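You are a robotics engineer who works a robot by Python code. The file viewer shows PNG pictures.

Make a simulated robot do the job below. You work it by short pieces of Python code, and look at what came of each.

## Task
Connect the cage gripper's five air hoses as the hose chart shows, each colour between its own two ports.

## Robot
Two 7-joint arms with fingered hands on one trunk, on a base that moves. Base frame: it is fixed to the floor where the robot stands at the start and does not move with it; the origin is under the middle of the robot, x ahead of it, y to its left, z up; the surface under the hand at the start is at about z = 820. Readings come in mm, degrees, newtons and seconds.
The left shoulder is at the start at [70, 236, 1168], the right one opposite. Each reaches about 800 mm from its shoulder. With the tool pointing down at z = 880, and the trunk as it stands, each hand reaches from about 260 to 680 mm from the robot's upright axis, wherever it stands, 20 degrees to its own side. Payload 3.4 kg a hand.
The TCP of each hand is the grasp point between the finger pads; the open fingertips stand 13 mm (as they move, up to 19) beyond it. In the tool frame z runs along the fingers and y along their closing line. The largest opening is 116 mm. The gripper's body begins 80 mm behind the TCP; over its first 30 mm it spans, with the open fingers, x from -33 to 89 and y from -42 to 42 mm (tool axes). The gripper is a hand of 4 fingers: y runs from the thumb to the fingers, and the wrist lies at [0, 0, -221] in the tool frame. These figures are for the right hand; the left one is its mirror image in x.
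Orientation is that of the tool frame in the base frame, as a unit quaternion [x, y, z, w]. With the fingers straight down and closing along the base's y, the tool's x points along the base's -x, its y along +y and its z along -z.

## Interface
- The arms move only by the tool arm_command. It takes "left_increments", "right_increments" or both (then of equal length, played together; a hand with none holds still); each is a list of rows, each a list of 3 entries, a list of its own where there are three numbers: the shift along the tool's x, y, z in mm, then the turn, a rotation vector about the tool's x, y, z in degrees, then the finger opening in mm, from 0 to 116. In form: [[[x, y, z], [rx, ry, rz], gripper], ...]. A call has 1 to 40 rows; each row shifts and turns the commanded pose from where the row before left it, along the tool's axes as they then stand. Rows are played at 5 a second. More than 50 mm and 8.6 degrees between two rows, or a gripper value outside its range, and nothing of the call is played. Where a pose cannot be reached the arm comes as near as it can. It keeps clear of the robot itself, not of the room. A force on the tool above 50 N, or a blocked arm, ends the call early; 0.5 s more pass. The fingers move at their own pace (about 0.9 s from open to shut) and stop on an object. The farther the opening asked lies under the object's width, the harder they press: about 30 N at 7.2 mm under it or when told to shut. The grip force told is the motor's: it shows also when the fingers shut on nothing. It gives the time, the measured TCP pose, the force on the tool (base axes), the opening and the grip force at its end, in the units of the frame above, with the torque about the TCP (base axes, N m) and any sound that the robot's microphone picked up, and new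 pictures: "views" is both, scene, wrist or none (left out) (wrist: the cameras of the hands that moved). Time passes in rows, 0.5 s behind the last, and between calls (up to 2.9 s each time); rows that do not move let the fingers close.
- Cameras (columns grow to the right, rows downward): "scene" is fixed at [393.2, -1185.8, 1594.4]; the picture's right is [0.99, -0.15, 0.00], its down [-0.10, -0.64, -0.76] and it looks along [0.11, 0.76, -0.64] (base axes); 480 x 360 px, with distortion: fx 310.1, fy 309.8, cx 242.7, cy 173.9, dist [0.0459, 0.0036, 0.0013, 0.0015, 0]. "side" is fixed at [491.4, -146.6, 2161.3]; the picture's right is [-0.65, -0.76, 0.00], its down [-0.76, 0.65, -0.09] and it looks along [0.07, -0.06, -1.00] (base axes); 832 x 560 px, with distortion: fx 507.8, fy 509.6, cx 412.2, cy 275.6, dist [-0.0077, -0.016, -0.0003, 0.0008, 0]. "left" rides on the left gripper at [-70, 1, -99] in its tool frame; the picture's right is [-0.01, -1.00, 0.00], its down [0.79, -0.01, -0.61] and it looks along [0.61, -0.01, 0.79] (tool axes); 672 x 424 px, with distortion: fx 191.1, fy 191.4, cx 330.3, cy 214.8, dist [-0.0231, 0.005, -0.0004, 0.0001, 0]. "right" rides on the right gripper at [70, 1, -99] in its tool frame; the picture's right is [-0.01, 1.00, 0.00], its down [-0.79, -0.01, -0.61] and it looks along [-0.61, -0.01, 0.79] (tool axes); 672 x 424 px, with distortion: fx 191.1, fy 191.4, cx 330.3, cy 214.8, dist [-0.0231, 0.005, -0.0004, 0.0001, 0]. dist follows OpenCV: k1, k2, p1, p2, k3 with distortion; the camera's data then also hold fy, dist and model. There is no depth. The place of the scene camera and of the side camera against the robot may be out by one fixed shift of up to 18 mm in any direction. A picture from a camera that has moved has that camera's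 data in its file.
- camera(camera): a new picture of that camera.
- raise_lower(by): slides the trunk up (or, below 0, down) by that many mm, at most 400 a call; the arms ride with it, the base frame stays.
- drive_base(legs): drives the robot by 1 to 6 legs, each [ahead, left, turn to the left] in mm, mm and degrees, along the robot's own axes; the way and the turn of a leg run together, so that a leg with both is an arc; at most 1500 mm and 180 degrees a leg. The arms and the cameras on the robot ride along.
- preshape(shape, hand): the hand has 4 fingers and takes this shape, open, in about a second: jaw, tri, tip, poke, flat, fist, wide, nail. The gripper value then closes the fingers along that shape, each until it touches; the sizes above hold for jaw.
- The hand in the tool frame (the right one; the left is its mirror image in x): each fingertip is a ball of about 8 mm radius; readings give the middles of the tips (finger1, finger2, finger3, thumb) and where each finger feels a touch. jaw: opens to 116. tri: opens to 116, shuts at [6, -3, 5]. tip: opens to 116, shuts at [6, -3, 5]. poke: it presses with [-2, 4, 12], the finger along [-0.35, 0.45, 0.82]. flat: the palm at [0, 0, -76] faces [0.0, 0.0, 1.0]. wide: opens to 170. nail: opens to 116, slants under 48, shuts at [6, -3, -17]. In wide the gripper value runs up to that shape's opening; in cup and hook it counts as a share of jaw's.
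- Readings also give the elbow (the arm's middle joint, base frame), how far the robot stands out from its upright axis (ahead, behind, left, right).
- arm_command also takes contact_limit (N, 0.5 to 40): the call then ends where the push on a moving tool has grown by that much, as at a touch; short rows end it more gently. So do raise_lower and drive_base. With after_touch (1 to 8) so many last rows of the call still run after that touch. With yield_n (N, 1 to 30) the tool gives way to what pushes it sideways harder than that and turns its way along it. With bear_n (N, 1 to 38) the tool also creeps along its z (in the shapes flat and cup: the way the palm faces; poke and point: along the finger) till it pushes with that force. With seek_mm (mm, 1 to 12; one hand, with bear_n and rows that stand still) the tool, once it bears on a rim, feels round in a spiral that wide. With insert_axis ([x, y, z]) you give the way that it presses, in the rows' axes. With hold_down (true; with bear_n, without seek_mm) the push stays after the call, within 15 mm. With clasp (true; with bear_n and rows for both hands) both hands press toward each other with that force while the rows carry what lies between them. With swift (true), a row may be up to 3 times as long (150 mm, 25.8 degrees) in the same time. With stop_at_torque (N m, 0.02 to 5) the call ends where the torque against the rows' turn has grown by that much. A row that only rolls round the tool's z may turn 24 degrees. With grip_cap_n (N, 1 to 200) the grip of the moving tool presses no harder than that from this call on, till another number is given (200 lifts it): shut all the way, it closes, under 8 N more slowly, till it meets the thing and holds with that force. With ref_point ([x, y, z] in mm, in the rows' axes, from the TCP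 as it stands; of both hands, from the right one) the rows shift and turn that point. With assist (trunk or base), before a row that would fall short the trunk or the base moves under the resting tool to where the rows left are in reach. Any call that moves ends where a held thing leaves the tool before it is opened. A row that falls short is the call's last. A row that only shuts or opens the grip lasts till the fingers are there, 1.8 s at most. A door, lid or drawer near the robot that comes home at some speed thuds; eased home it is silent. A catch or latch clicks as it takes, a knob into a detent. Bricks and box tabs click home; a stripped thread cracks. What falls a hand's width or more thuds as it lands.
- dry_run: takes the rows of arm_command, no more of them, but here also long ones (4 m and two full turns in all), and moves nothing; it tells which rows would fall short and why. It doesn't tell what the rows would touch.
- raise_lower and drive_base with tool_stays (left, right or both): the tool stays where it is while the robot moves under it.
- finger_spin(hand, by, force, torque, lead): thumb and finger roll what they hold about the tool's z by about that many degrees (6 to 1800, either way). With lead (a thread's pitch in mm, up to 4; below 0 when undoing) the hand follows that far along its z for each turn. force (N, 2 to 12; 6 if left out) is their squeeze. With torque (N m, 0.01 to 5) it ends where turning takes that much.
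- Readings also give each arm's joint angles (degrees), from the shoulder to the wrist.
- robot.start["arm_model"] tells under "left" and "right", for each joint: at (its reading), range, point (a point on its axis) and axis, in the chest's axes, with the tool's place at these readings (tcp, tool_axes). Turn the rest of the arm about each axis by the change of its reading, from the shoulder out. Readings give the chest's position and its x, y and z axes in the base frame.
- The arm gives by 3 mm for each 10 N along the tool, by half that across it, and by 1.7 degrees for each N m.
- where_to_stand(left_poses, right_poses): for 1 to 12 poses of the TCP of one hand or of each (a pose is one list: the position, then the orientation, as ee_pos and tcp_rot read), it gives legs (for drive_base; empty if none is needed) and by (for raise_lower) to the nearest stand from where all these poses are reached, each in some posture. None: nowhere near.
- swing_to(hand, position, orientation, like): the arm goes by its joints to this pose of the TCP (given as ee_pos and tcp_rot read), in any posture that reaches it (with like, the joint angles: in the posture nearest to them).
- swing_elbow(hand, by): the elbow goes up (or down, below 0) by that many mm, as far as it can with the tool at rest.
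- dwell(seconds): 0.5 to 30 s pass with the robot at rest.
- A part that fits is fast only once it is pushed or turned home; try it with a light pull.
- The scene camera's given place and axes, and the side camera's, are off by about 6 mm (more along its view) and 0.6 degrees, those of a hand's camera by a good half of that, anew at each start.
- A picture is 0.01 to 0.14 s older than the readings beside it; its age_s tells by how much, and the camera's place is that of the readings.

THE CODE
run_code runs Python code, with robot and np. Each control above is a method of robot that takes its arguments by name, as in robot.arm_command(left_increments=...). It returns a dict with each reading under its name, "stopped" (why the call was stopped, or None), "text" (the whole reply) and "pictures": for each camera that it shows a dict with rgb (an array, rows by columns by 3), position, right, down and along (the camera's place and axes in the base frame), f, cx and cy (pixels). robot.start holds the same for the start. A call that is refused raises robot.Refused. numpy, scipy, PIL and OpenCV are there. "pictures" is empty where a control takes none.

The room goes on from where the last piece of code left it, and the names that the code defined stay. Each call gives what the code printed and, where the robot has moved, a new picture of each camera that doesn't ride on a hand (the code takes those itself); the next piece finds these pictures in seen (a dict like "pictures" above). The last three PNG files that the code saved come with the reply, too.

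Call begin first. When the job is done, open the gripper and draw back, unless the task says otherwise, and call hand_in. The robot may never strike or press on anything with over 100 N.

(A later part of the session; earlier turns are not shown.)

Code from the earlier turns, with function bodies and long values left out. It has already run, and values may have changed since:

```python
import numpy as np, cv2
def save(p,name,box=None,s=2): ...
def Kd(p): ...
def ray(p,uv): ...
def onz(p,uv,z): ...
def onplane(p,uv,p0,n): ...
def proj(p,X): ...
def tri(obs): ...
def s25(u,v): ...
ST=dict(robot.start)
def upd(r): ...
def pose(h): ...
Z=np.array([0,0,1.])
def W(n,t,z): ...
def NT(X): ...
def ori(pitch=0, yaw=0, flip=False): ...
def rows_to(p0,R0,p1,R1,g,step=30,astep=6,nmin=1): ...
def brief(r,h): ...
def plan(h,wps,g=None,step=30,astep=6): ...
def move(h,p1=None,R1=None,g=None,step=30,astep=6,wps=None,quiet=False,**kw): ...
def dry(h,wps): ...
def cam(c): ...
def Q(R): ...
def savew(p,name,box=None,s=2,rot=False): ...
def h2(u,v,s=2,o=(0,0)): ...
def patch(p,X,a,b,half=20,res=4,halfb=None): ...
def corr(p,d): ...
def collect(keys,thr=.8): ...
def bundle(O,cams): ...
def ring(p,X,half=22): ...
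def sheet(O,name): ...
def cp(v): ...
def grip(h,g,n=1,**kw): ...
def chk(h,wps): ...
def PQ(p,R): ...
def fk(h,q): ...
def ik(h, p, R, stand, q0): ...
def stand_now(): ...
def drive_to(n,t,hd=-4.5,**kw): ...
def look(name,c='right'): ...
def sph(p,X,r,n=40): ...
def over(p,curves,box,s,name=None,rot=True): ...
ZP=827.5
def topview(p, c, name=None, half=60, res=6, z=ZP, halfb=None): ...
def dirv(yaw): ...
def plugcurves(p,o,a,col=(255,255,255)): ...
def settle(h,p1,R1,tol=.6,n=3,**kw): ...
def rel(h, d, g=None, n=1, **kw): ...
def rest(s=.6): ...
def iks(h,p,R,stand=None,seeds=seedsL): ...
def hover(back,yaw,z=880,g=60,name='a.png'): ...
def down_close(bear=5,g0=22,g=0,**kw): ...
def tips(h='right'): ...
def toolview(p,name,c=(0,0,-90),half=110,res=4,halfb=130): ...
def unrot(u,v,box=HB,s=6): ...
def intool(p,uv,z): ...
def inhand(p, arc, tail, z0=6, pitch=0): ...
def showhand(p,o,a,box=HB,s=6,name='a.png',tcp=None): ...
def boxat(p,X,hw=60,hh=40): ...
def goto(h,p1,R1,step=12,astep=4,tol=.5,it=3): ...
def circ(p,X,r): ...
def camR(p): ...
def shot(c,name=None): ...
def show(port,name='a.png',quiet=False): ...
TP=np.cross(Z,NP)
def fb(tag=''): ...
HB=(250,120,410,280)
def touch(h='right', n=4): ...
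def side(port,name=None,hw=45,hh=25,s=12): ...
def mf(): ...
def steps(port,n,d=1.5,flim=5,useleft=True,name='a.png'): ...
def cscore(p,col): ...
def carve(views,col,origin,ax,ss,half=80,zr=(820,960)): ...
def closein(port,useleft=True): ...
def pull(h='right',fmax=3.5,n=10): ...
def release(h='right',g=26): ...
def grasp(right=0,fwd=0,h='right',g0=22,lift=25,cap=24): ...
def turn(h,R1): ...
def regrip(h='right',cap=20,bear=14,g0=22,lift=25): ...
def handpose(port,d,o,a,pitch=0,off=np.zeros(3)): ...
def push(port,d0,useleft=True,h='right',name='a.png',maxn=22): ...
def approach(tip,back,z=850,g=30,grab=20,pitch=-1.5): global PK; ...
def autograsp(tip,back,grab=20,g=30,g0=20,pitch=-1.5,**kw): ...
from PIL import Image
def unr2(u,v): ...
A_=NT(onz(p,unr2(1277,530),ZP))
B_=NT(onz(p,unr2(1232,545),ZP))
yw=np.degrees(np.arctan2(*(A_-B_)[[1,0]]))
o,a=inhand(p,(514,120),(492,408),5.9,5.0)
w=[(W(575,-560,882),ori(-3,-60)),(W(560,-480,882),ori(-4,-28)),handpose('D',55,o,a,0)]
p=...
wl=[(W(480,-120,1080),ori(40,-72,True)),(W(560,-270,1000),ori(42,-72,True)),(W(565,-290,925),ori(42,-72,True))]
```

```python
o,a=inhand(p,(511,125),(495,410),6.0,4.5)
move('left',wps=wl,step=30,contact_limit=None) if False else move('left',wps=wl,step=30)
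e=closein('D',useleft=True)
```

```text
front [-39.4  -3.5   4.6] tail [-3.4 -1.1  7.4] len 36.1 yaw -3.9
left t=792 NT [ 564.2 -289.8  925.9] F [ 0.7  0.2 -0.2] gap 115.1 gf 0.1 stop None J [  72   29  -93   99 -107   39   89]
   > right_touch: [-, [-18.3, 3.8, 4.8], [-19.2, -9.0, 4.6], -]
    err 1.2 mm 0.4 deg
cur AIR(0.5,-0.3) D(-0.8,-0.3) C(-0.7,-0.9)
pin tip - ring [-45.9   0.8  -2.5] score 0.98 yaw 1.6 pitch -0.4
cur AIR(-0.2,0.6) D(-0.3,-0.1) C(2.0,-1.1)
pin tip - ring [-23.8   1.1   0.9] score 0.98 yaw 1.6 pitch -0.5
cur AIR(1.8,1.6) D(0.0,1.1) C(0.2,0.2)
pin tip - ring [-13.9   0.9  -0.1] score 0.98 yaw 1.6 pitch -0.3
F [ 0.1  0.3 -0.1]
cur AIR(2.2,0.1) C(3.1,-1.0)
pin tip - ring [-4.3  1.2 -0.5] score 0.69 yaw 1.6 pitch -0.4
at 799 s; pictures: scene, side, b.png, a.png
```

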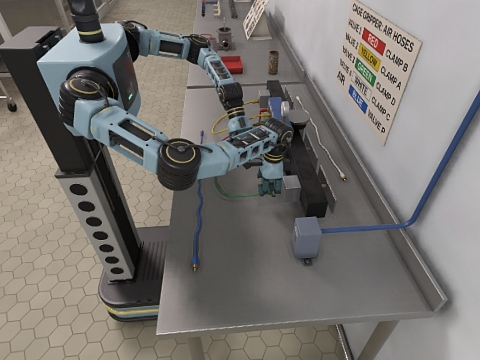

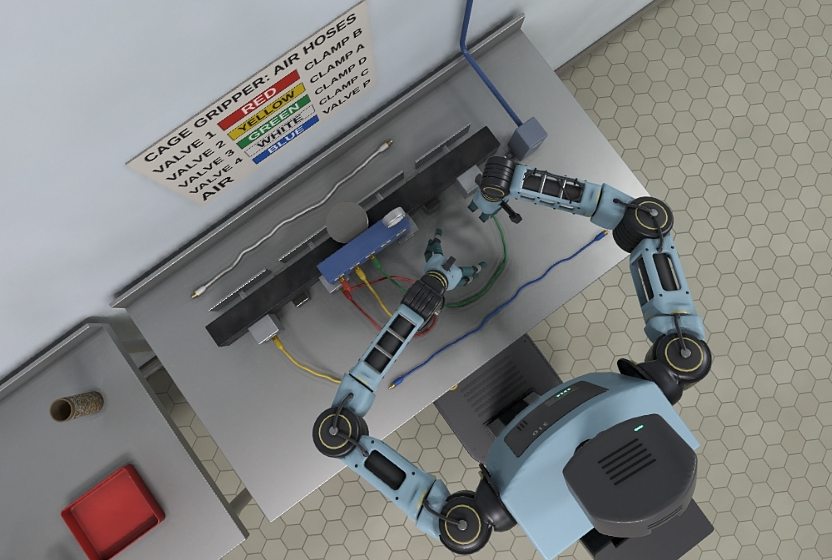

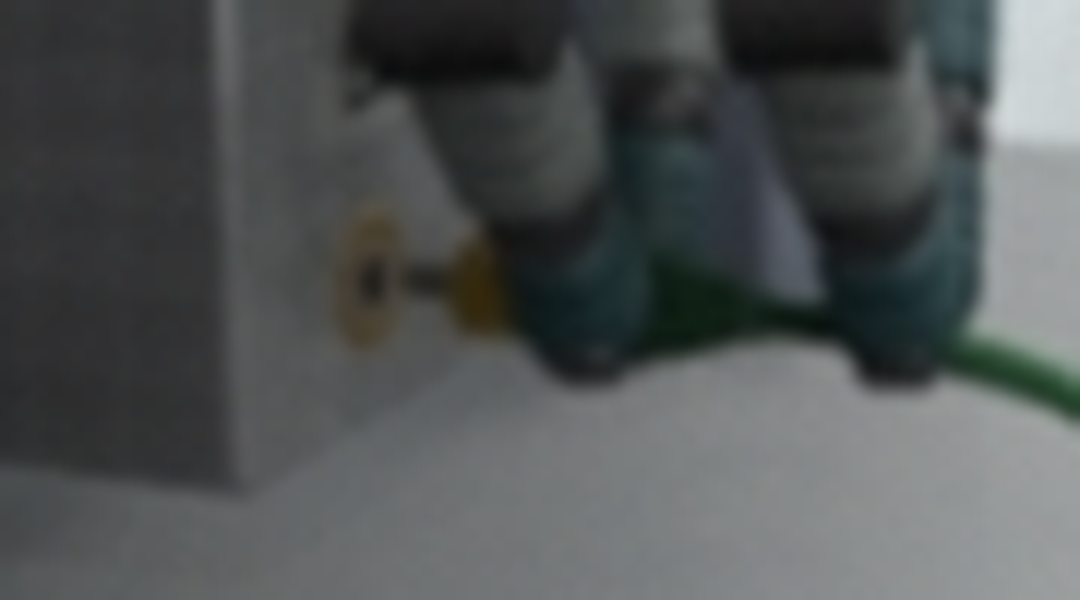

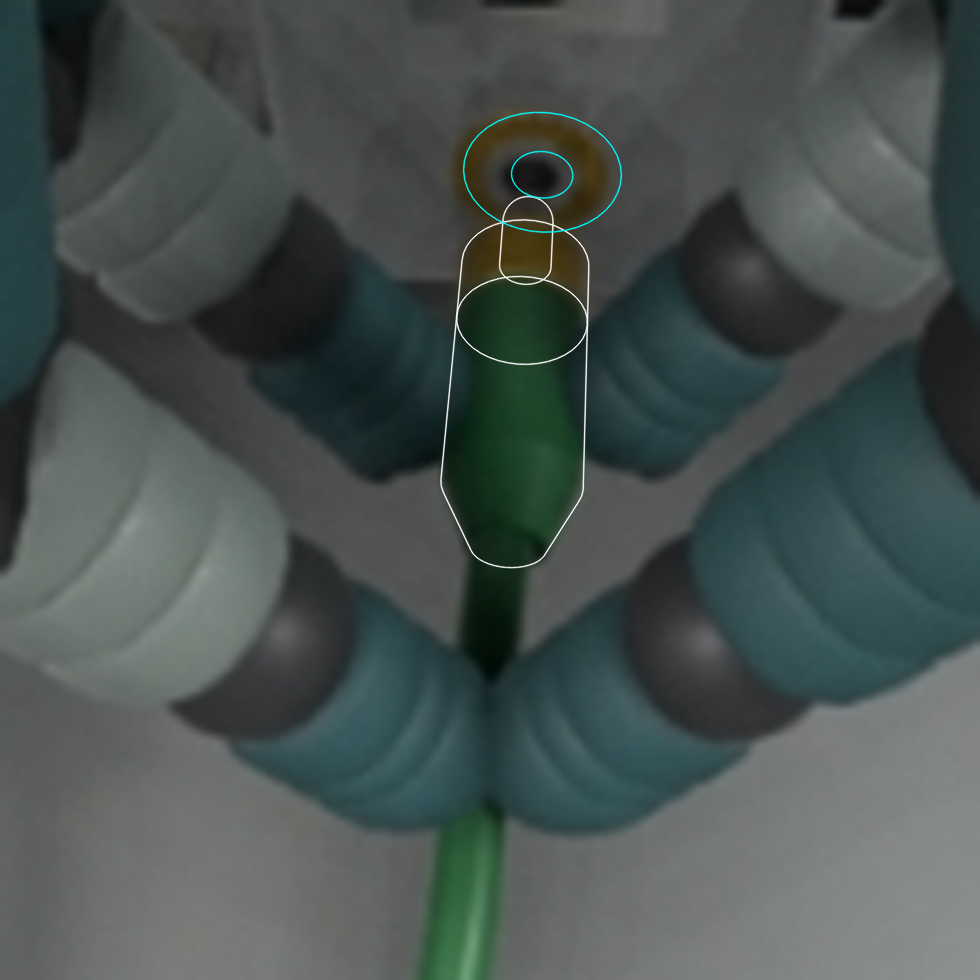

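```python
rel('right',-TP*0.5,n=1)
snap,d,F=push('D',-5.3)
side('D','b.png')
```

```text
-3.3 [-0.  -0.  -0.6] Tq [0.01, -0.02, -0.03] same 1.00 []
-1.3 [0.1 0.1 0.3] Tq [0.0, -0.03, -0.02] same 0.84 []
0.0 [-0.2 -0.4 -0.5] Tq [-0.02, -0.04, -0.04] same 0.84 []
1.3 [-0.  -0.2 -0. ] Tq [0.02, -0.02, 0.01] same 0.57 []
STOP
   tips [[18.7, 5.4, 4.5], [-18.9, 2.5, 1.8], [-19.2, -8.4, 2.7], [19.2, -3.2, 4.0]] touch []
at 805 s; pictures: scene, side, a.png, b.png
```

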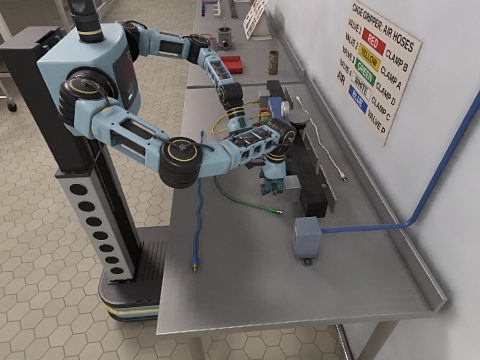

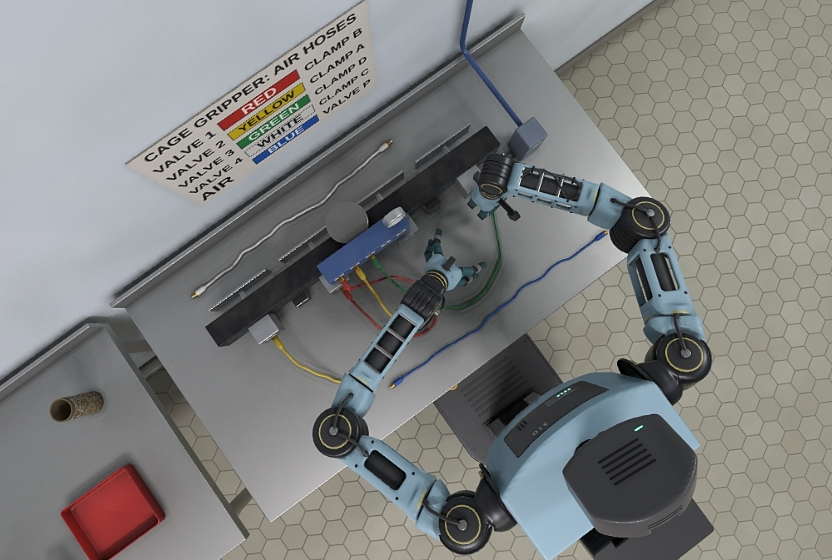

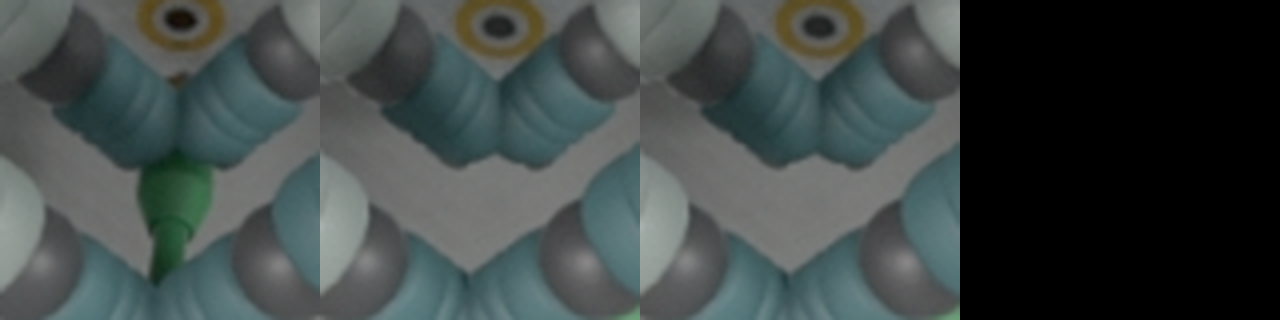

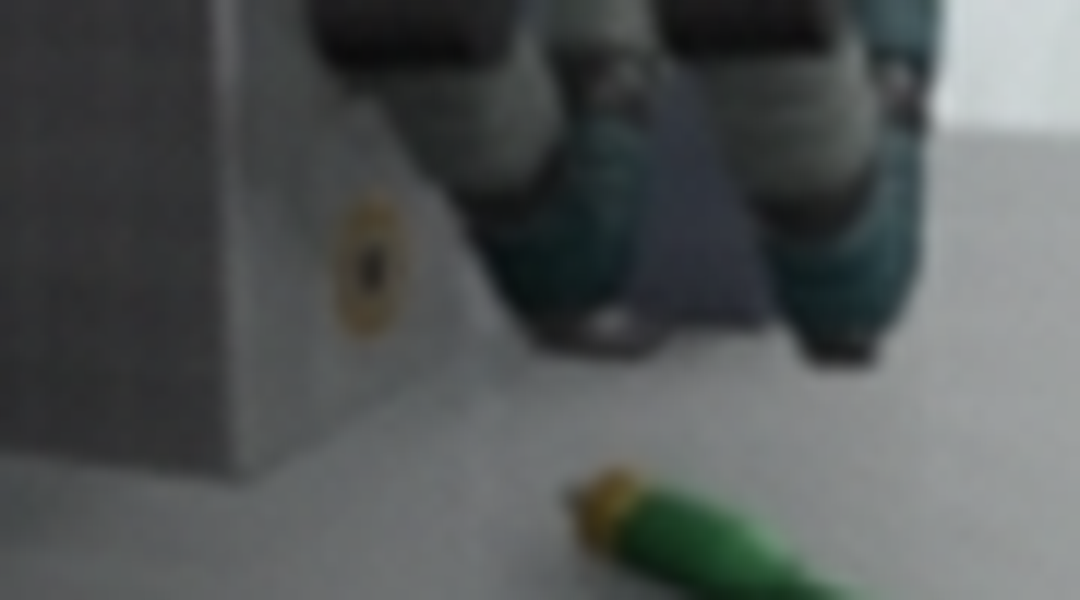

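```python
print([l for l in ST['text'].split('\n') if l.startswith('heard')])
move('left',wps=[(W(545,-230,1020),ori(42,-72,True))],step=30)
move('right',wps=[(W(580,-445,900),ori(0,-10))],g=40,step=15);rest()
p=look('hv');topview(p,W(610,-470,0),'a.png',70,6);savew(p,'b.png',rot=True)
```

```text
[]
left t=806 NT [ 544.6 -229.8 1018.4] F [0.6 0.3 0.1] gap 115.1 gf 0.0 stop None J [ 81  44 -87 116 -98  47  89]
    err 1.7 mm 0.3 deg
right t=808 NT [ 578.8 -446.4  901. ] F [-0.6 -0.1 -0.5] gap 40.6 gf 0.1 stop None J [ 64  49 -74  96  73 -88 -35]
    err 2.1 mm 0.3 deg
hv D(0.0,1.3) C(0.2,1.0)
at 809 s; pictures: scene, side, a.png, b.png
```

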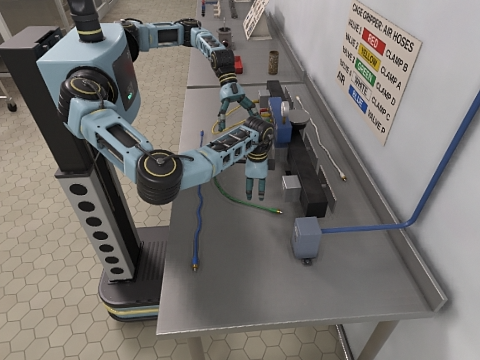

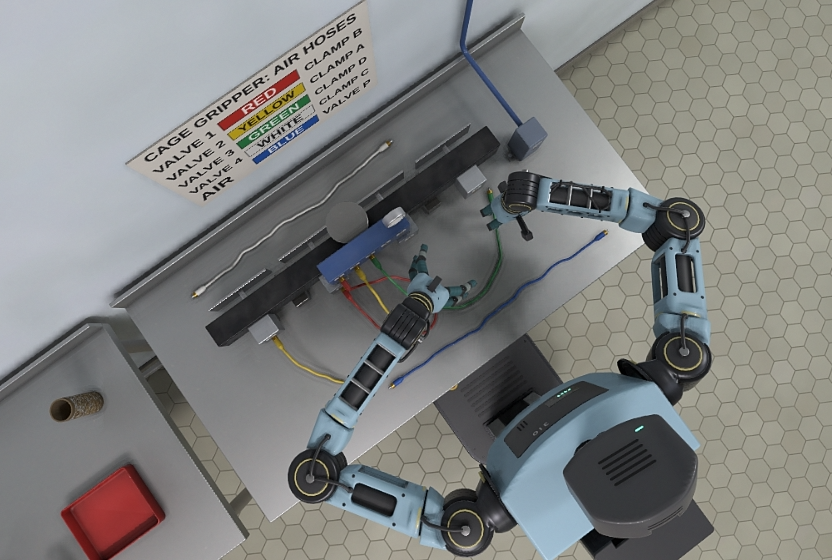

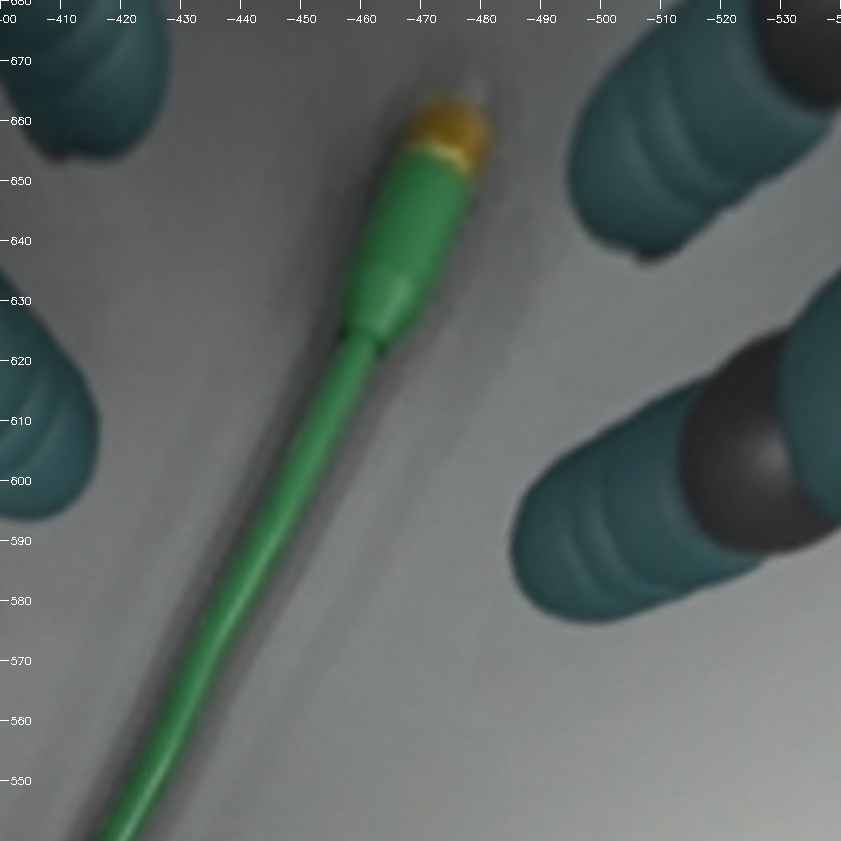

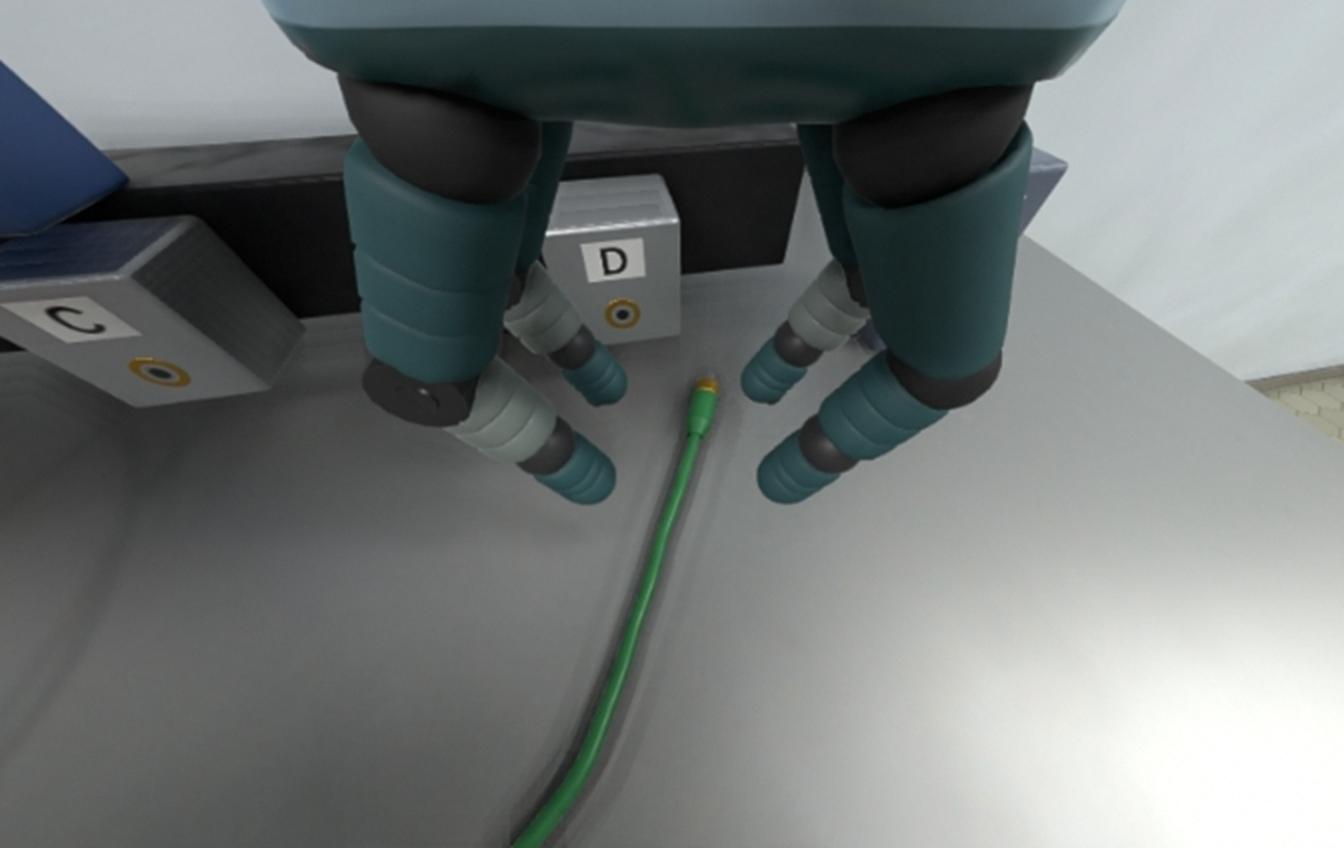

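```python
move('right',W(585,-441,850),ori(0,-26),g=26,step=15,quiet=True);rest()
r=rel('right',-Z*14,n=5,contact_limit=4);brief(r,'right')
r=grip('right',22,6,bear_n=8)
r=grip('right',0,8,bear_n=8,grip_cap_n=12);brief(r,'right')
rel('right',Z*4,n=2)
move('right',W(540,-428,838),ori(0,-14),step=8,astep=3,contact_limit=5)
rel('right',-Z*2,n=1);grip('right',30,4);rel('right',Z*40,n=4)
move('right',W(565,-440,892),ori(0,-14),g=50,step=15,quiet=True);rest()
p=look('hv');topview(p,W(595,-450,0),'a.png',60,7)
```

```text
right t=812 NT [ 584.3 -439.9  836.6] F [-0.6 -0.1  0.1] gap 23.9 gf 0.1 stop None J [ 60  44 -78  88  69 -80 -21]
right t=816 NT [ 585.1 -441.3  832.3] F [-1.1 -0.5  7.4] gap 11.9 gf 12.0 stop None J [ 59  44 -78  87  68 -80 -21]
   > right_touch: [-, [-19.0, 10.0, 11.7], [-19.1, -8.9, 12.0], [18.0, -11.0, 11.6]]
right t=820 NT [ 539.2 -426.6  838.4] F [-0.1  0.1 -0.3] gap 11.5 gf 11.9 stop None J [ 58  49 -79 101  66 -80 -25]
    err 1.6 mm 0.4 deg
hv D(0.4,2.0) C(-1.7,1.7)
at 825 s; pictures: scene, side, a.png
```

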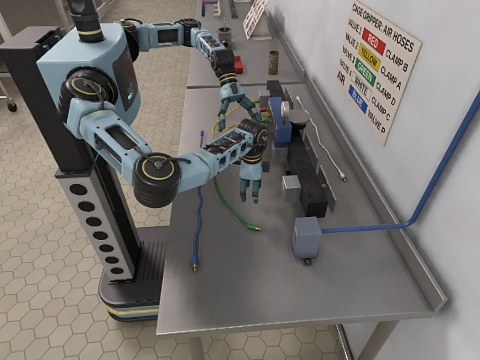

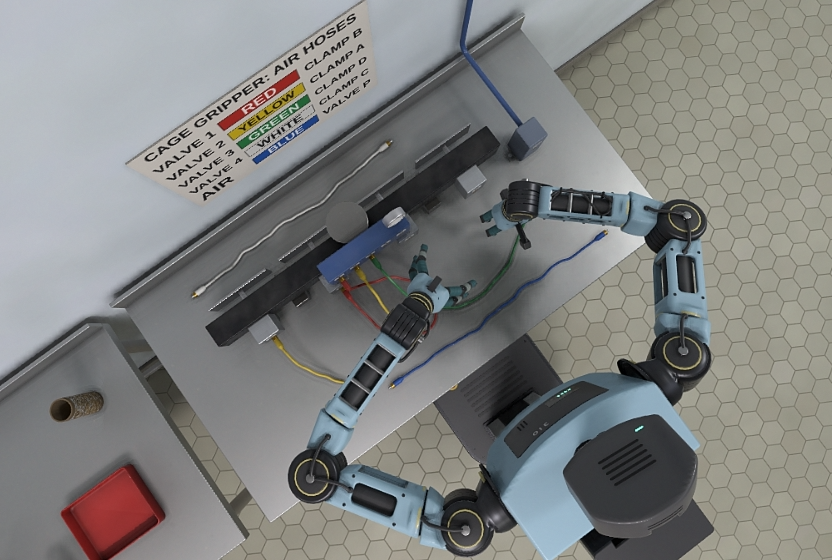

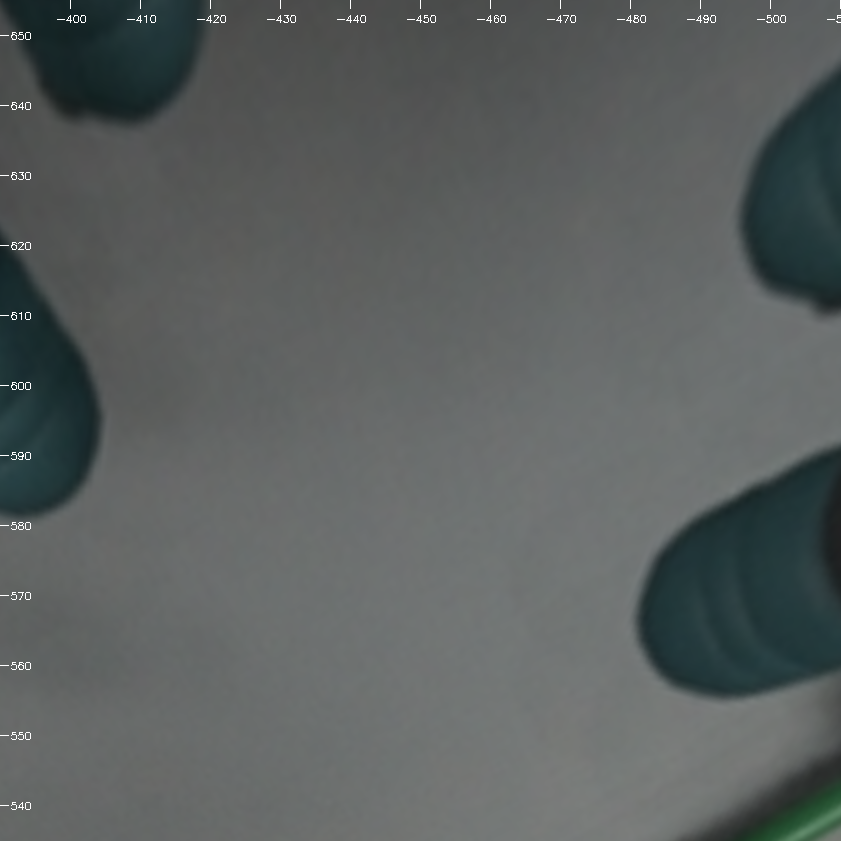

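```python
move('right',W(555,-515,892),ori(0,-50),step=15,quiet=True);rest()
p=look('hv');topview(p,W(570,-540,0),'a.png',60,7);savew(p,'b.png',rot=True)
```

```text
hv AIR(2.2,0.6) D(0.7,1.7)
at 828 s; pictures: scene, side, a.png, b.png
```

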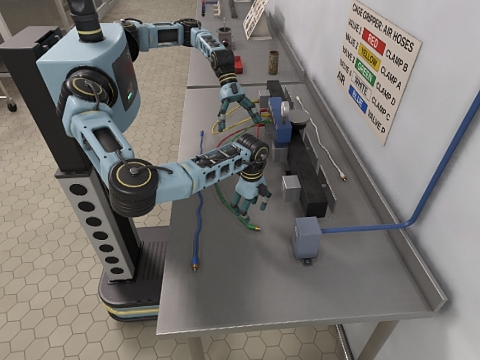

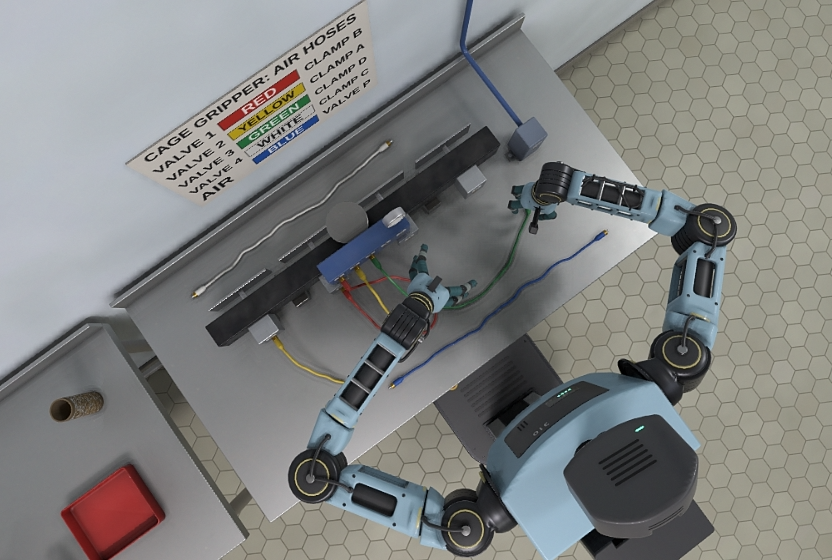

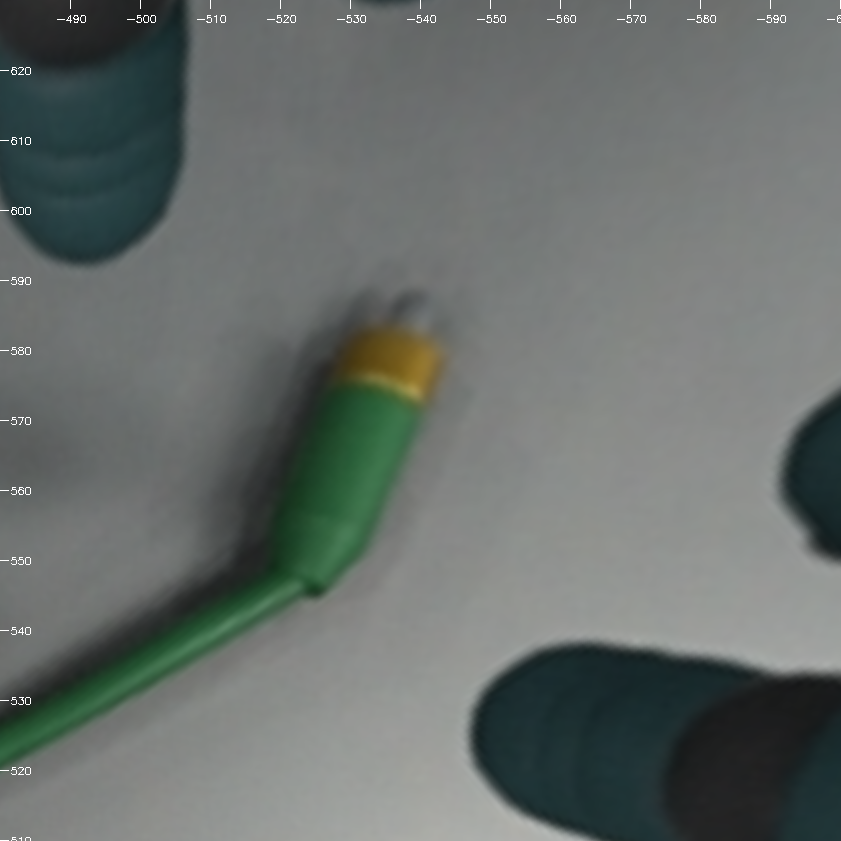

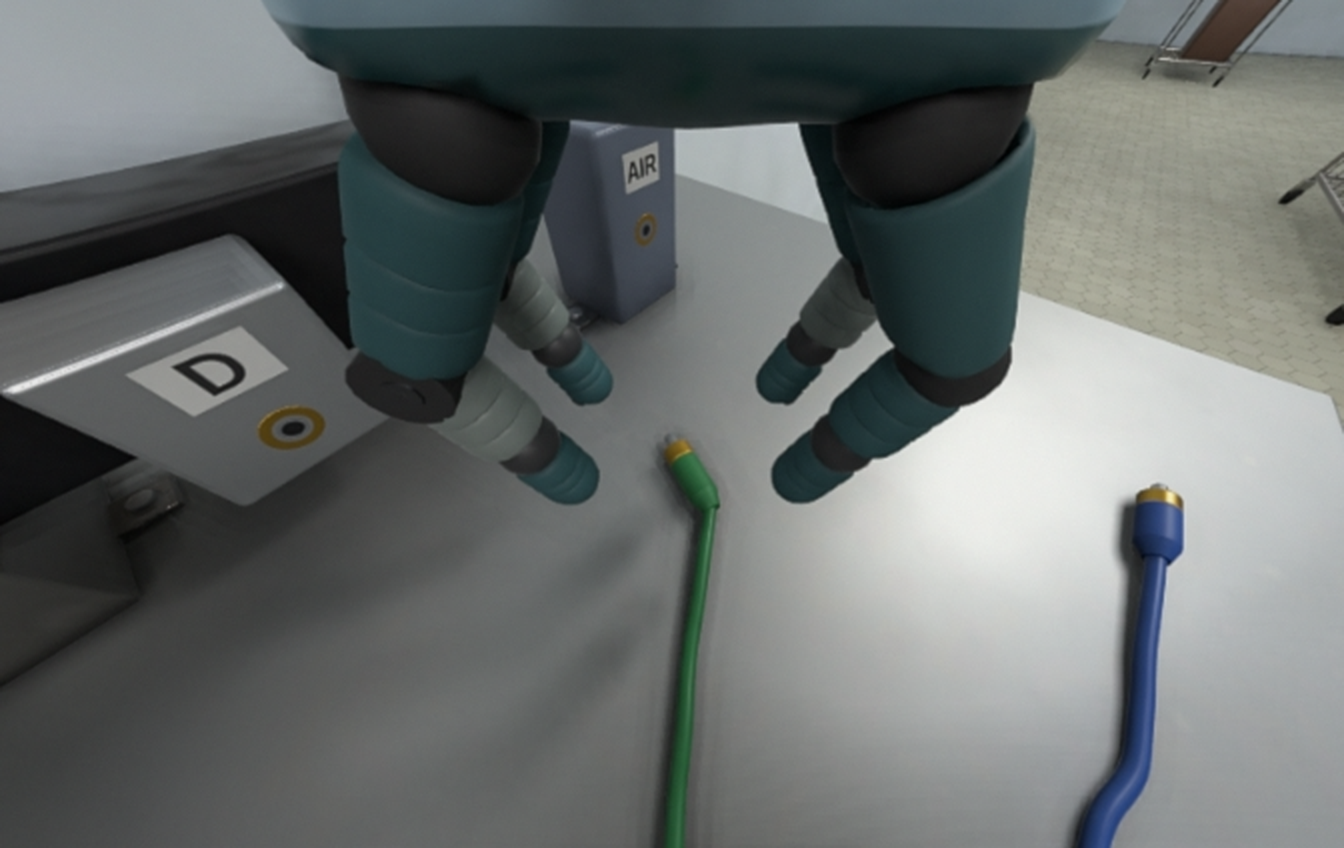

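```python
move('right',W(546.5,-522.5,850),ori(-2,-57),g=54,step=15,quiet=True);rest()
p=look('g2');over(p,[],HB,6,'a.png')
r=rel('right',-Z*14,n=5,contact_limit=4);brief(r,'right')
r=grip('right',54,5,bear_n=5)
for g in (44,36,28,20,12): grip('right',g,2,bear_n=5,grip_cap_n=8)
r=grip('right',0,5,bear_n=5,grip_cap_n=8);brief(r,'right')
r=grip('right',22,4);rest()
p=look('g2');over(p,[],HB,6,'b.png')
```

```text
g2 AIR(-0.0,-1.0) D(-0.9,0.4)
right t=831 NT [ 547.4 -522.4  835.8] F [-0.9 -0.8 -0.3] gap 53.4 gf 0.0 stop None J [ 54  60 -73  95  73 -77   1]
right t=841 NT [ 548.1 -520.8  834.4] F [-0.1 -0.9  5.4] gap 8.9 gf 8.6 stop None J [ 53  59 -73  95  72 -76   1]
   > right_touch: [-, [-19.7, 8.2, 7.9], [-19.8, -9.7, 7.4], -]
g2
at 844 s; pictures: scene, side, a.png, b.png
```

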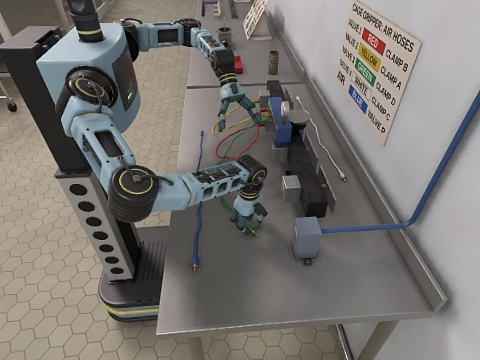

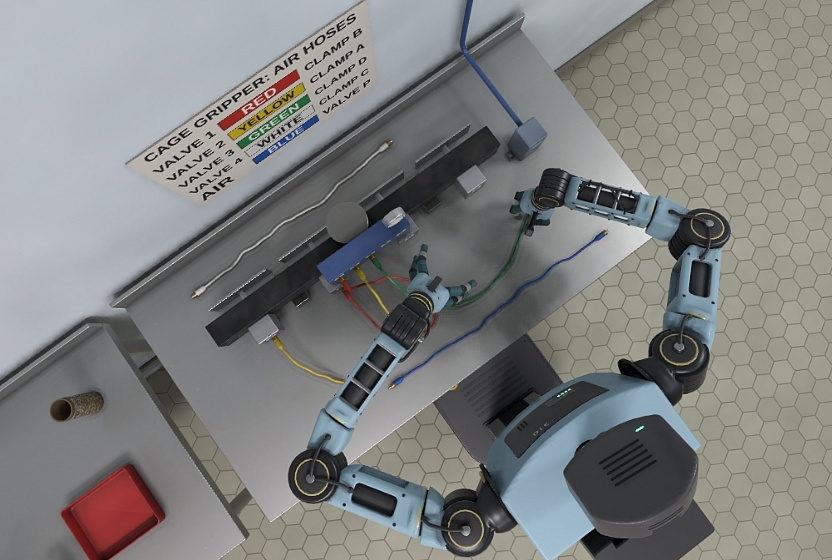

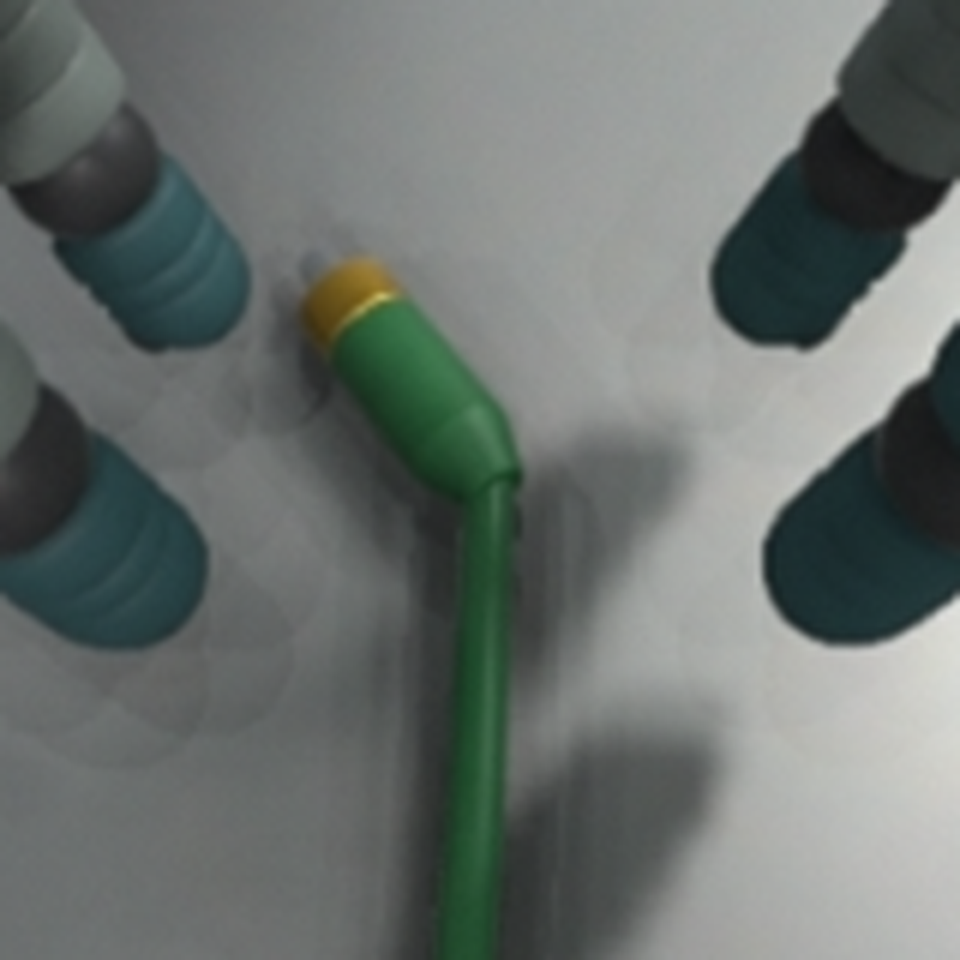

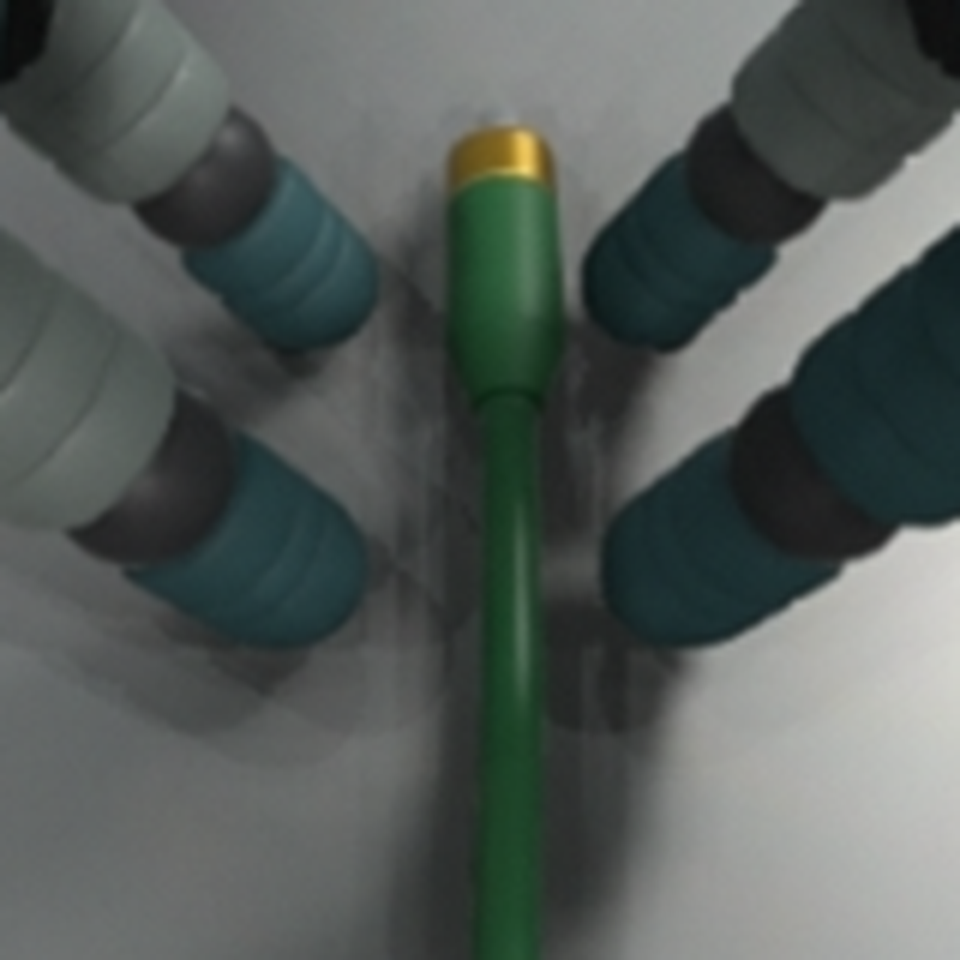

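```python
def collar(p):
    im=over(p,[],HB,6).astype(float)[60:260,380:620]
    m=np.clip((im[...,0]-im[...,2])/(im.sum(2)+20)*6-.6,0,1)*(im[...,0]>im[...,1])
    v,u=np.mgrid[60:260,380:620];return np.array([(m*u).sum(),(m*v).sum()])/max(m.sum(),1e-6),m.sum()
def watch(n,dt=2.5):
    ims=[]
    for i in range(n):
        r=rest(dt);p=shot('right');c,s=collar(p)
        print('%.0f'%r['time'],c.round(1),int(s),'gap',r['right_finger_gap'],r['right_grasp_force'],r['right_fingertips'],[l[12:] for l in r['text'].split('\n') if l.startswith('right_touch')])
        if i in (0,n-1): ims.append(over(p,[],HB,6)[60:700,240:720])
        if s<300: break
    return np.hstack(ims)
lat=np.cross(Z,dirv(-57))
rel('right',Z*2-lat*2.4,n=2)
r=grip('right',22,8,bear_n=15);brief(r,'right')
r=grip('right',0,8,bear_n=15,grip_cap_n=8);tips()
r=grip('right',0,5,bear_n=15,grip_cap_n=12);brief(r,'right')
rel('right',Z*10,n=3)
im=watch(10);Image.fromarray(im).save('a.png')
```

```text
right t=847 NT [ 544.4 -523.   834.8] F [-1.9 -0.4 17.3] gap 20.7 gf 0.1 stop None J [ 53  59 -73  95  72 -77   2]
   > right_touch: [-, [-23.3, 20.0, 13.7], [-22.7, -21.5, 14.0], -]
   tips [[18.3, 10.0, 4.9], [-18.4, 8.9, 3.9], [-19.2, -16.0, 3.1], [17.2, -7.2, 5.9]] touch ['right_touch: [-, [-20.3, 5.5, 8.0], [-20.5, -12.1, 7.1], [13.0, -8.4, 15.0]]']
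right t=851 NT [ 544.6 -523.7  833.3] F [-3.3 -1.7 15.1] gap 0.4 gf 12.2 stop None J [ 53  60 -73  95  72 -76   1]
   > right_touch: [-, [-19.3, 5.6, 7.2], [-19.2, -9.4, 5.3], [13.1, -8.1, 14.9]]
854 [522.5 151. ] 3625 gap 0.1 12.4 [[18.3, 10.0, 4.9], [-18.4, 8.9, 3.9], [-18.8, -14.8, 3.8], [17.2, -7.2, 5.9]] [' [-, [-18.3, 3.9, 4.8], [-18.5, -10.0, 5.8], -]']
857 [522.3 151. ] 3639 gap 0.1 12.2 [[18.3, 10.0, 4.9], [-18.4, 8.9, 3.9], [-18.8, -14.8, 3.8], [17.2, -7.2, 5.9]] [' [-, [-17.9, 3.8, 5.4], [-19.9, -9.9, 4.5], -]']
859 [522.1 150.9] 3553 gap 0.1 11.9 [[18.3, 10.0, 4.9], [-18.4, 8.9, 3.9], [-18.8, -14.8, 3.8], [17.2, -7.2, 5.9]] [' [-, [-18.1, 3.6, 5.3], [-18.8, -10.1, 5.4], -]']
862 [522.2 151. ] 3622 gap 0.1 11.5 [[18.3, 10.0, 4.9], [-18.4, 8.9, 3.9], [-18.8, -14.8, 3.8], [17.2, -7.2, 5.9]] [' [-, [-18.0, 4.2, 5.0], [-19.1, -9.4, 5.3], -]']
864 [521.6 151. ] 3516 gap 0.1 11.8 [[18.3, 10.0, 4.9], [-18.4, 8.9, 3.9], [-18.8, -14.8, 3.8], [17.2, -7.2, 5.9]] [' [-, [-17.8, 4.0, 5.3], [-18.7, -10.1, 5.6], -]']
867 [522.4 151. ] 3639 gap 0.1 11.9 [[18.3, 10.0, 4.9], [-18.4, 8.9, 3.9], [-18.8, -14.8, 3.8], [17.2, -7.2, 5.9]] [' [-, [-18.1, 4.6, 5.4], [-18.9, -10.2, 4.4], -]']
869 [522.4 151. ] 3637 gap 0.1 12.1 [[18.3, 10.0, 4.9], [-18.4, 8.9, 3.9], [-18.8, -14.8, 3.8], [17.2, -7.2, 5.9]] [' [-, [-18.1, 3.8, 5.5], [-18.7, -9.9, 5.3], -]']
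872 [522.1 150.9] 3574 gap 0.1 12.2 [[18.3, 10.0, 4.9], [-18.4, 8.9, 3.9], [-18.8, -14.8, 3.8], [17.2, -7.2, 5.9]] [' [-, [-18.0, 3.8, 5.5], [-18.6, -9.6, 5.4], -]']
874 [522.1 151.1] 3617 gap 0.1 12.2 [[18.3, 10.0, 4.9], [-18.4, 8.9, 3.9], [-18.8, -14.8, 3.8], [17.2, -7.2, 5.9]] [' [-, [-17.9, 4.6, 5.2], [-19.4, -9.7, 5.2], -]']
877 [522. 151.] 3528 gap 0.1 12.6 [[18.3, 10.0, 4.9], [-18.4, 8.9, 3.9], [-18.8, -14.8, 3.8], [17.2, -7.2, 5.9]] [' [-, [-18.2, 4.8, 5.0], [-18.9, -10.7, 5.5], -]']
at 877 s; pictures: scene, side, a.png
```

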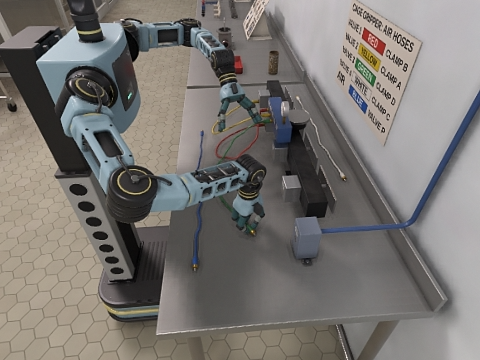

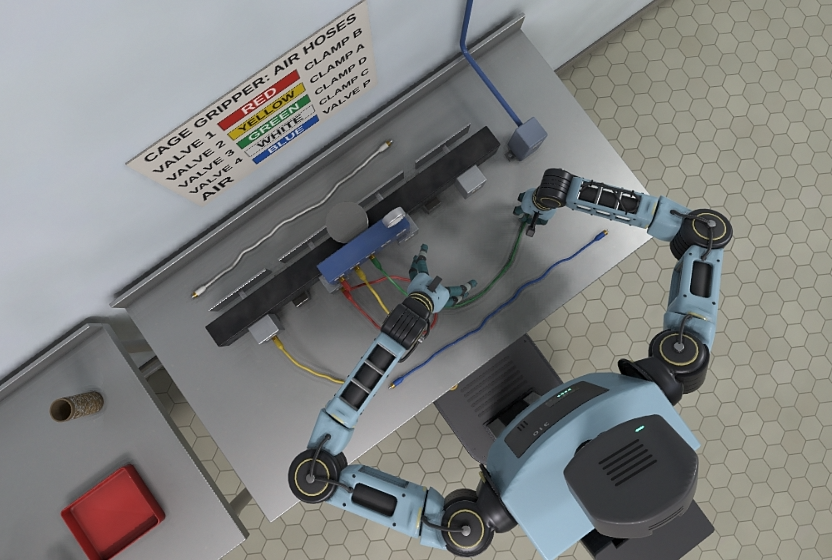

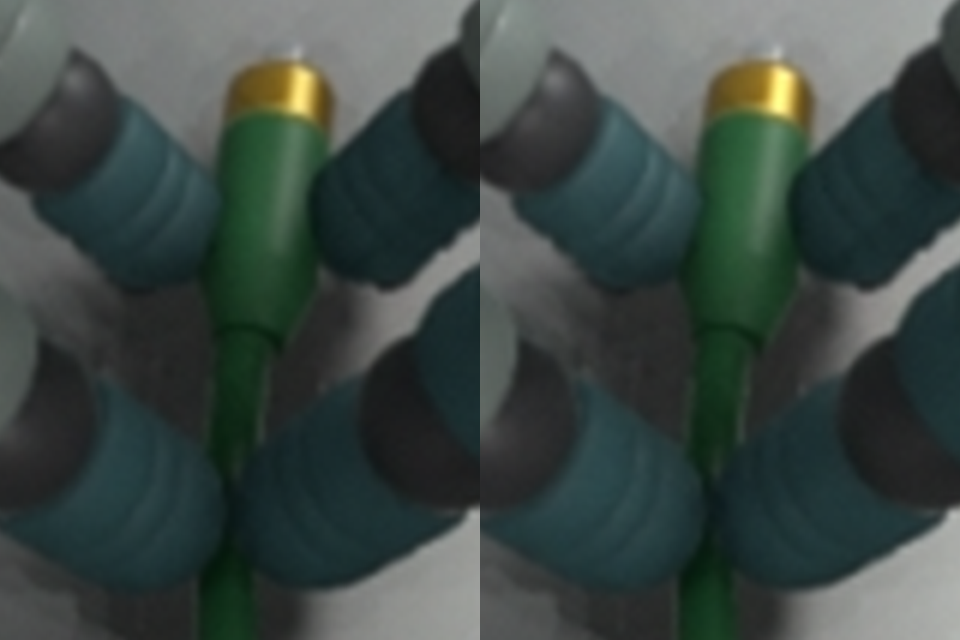

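```python
def wig(n,cap):
    ims=[]
    for i in range(n):
        rows=[[[1.5*s,0,0],[0,0,0],0] for s in (1,1,-1,-1,-1,-1,1,1)]*2
        r=upd(robot.arm_command(right_increments=rows,grip_cap_n=cap));p=shot('right');c,s=collar(p)
        print('%.0f'%r['time'],c.round(1),int(s),'gap',r['right_finger_gap'],r['right_grasp_force'],r['right_fingertips'],[l[12:] for l in r['text'].split('\n') if l.startswith('right_touch')],r['stopped'])
        if i==n-1 or s<300 or r['stopped']: ims.append(over(p,[],HB,6)[60:700,240:720]);break
    return np.hstack(ims)
i1=wig(5,12);i2=wig(8,20)
Image.fromarray(np.hstack([i1,i2])).save('a.png')
```

```text
880 [521.8 151.1] 3538 gap 0.1 11.8 [[18.3, 10.0, 4.9], [-18.4, 8.9, 3.9], [-18.8, -14.8, 3.8], [17.2, -7.2, 5.9]] [' [-, [-18.3, 3.6, 4.8], [-19.3, -10.7, 4.4], -]'] None
884 [521.7 151.1] 3607 gap 0.1 11.9 [[18.3, 10.0, 4.9], [-18.4, 8.9, 3.9], [-18.8, -14.8, 3.8], [17.2, -7.2, 5.9]] [' [-, [-17.9, 3.0, 5.3], [-19.0, -10.7, 5.1], -]'] None
887 [522.  151.2] 3641 gap 0.1 12.3 [[18.3, 10.0, 4.9], [-18.4, 8.9, 3.9], [-18.8, -14.8, 3.8], [17.2, -7.2, 5.9]] [' [-, [-18.6, 3.8, 6.0], [-19.3, -9.6, 5.2], -]'] None
891 [521.9 151.4] 3606 gap 0.1 11.8 [[18.3, 10.0, 4.9], [-18.4, 8.9, 3.9], [-18.8, -14.8, 3.8], [17.2, -7.2, 5.9]] [' [-, [-17.9, 4.2, 4.3], [-18.5, -9.9, 5.0], -]'] None
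894 [521.8 151.5] 3614 gap 0.1 12.4 [[18.3, 10.0, 4.9], [-18.4, 8.9, 3.9], [-18.8, -14.8, 3.8], [17.2, -7.2, 5.9]] [' [-, [-18.6, 3.5, 4.4], [-19.4, -9.8, 4.6], -]'] None
898 [518.  151.7] 3593 gap 0.1 19.8 [[18.7, 8.4, 4.3], [-18.4, 8.9, 3.9], [-18.7, -14.0, 3.7], [17.9, -6.3, 4.8]] [' [-, [-18.1, 3.8, 4.3], [-19.4, -8.9, 4.6], -]'] None
902 [517.4 151.9] 3476 gap 0.1 20.2 [[18.7, 8.4, 4.3], [-18.4, 8.9, 3.9], [-18.7, -14.0, 3.7], [17.9, -6.3, 4.8]] [' [-, [-17.7, 3.7, 5.3], [-18.9, -8.7, 5.5], -]'] None
905 [517.6 151.8] 3510 gap 0.1 20.0 [[18.7, 8.4, 4.3], [-18.4, 8.9, 3.9], [-18.7, -14.0, 3.7], [17.9, -6.3, 4.8]] [' [-, [-17.4, 3.8, 5.3], [-18.5, -9.2, 4.6], -]'] None
909 [517.9 152. ] 3563 gap 0.1 20.0 [[18.7, 8.4, 4.3], [-18.4, 8.9, 3.9], [-18.7, -14.0, 3.7], [17.9, -6.3, 4.8]] [' [-, [-18.7, 3.9, 5.4], [-19.2, -9.4, 5.0], -]'] None
912 [518.  152.1] 3599 gap 0.1 20.0 [[18.7, 8.4, 4.3], [-18.4, 8.9, 3.9], [-18.7, -14.0, 3.7], [17.9, -6.3, 4.8]] [' [-, [-18.8, 3.8, 5.3], [-18.8, -9.4, 4.8], -]'] None
916 [517.8 152.2] 3557 gap 0.1 20.1 [[18.7, 8.4, 4.3], [-18.4, 8.9, 3.9], [-18.7, -14.0, 3.7], [17.9, -6.3, 4.8]] [' [-, [-18.1, 4.4, 4.7], [-19.2, -9.0, 5.1], -]'] None
919 [517.7 152.3] 3550 gap 0.1 20.2 [[18.7, 8.4, 4.3], [-18.4, 8.9, 3.9], [-18.7, -14.0, 3.7], [17.9, -6.3, 4.8]] [' [-, [-18.0, 4.3, 5.0], [-19.0, -9.7, 5.2], -]'] None
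923 [517.8 152.4] 3597 gap 0.1 19.5 [[18.7, 8.4, 4.3], [-18.4, 8.9, 3.9], [-18.7, -14.0, 3.7], [17.9, -6.3, 4.8]] [' [-, [-18.2, 4.7, 4.7], [-18.9, -9.7, 5.2], -]'] None
at 923 s; pictures: scene, side, a.png
```

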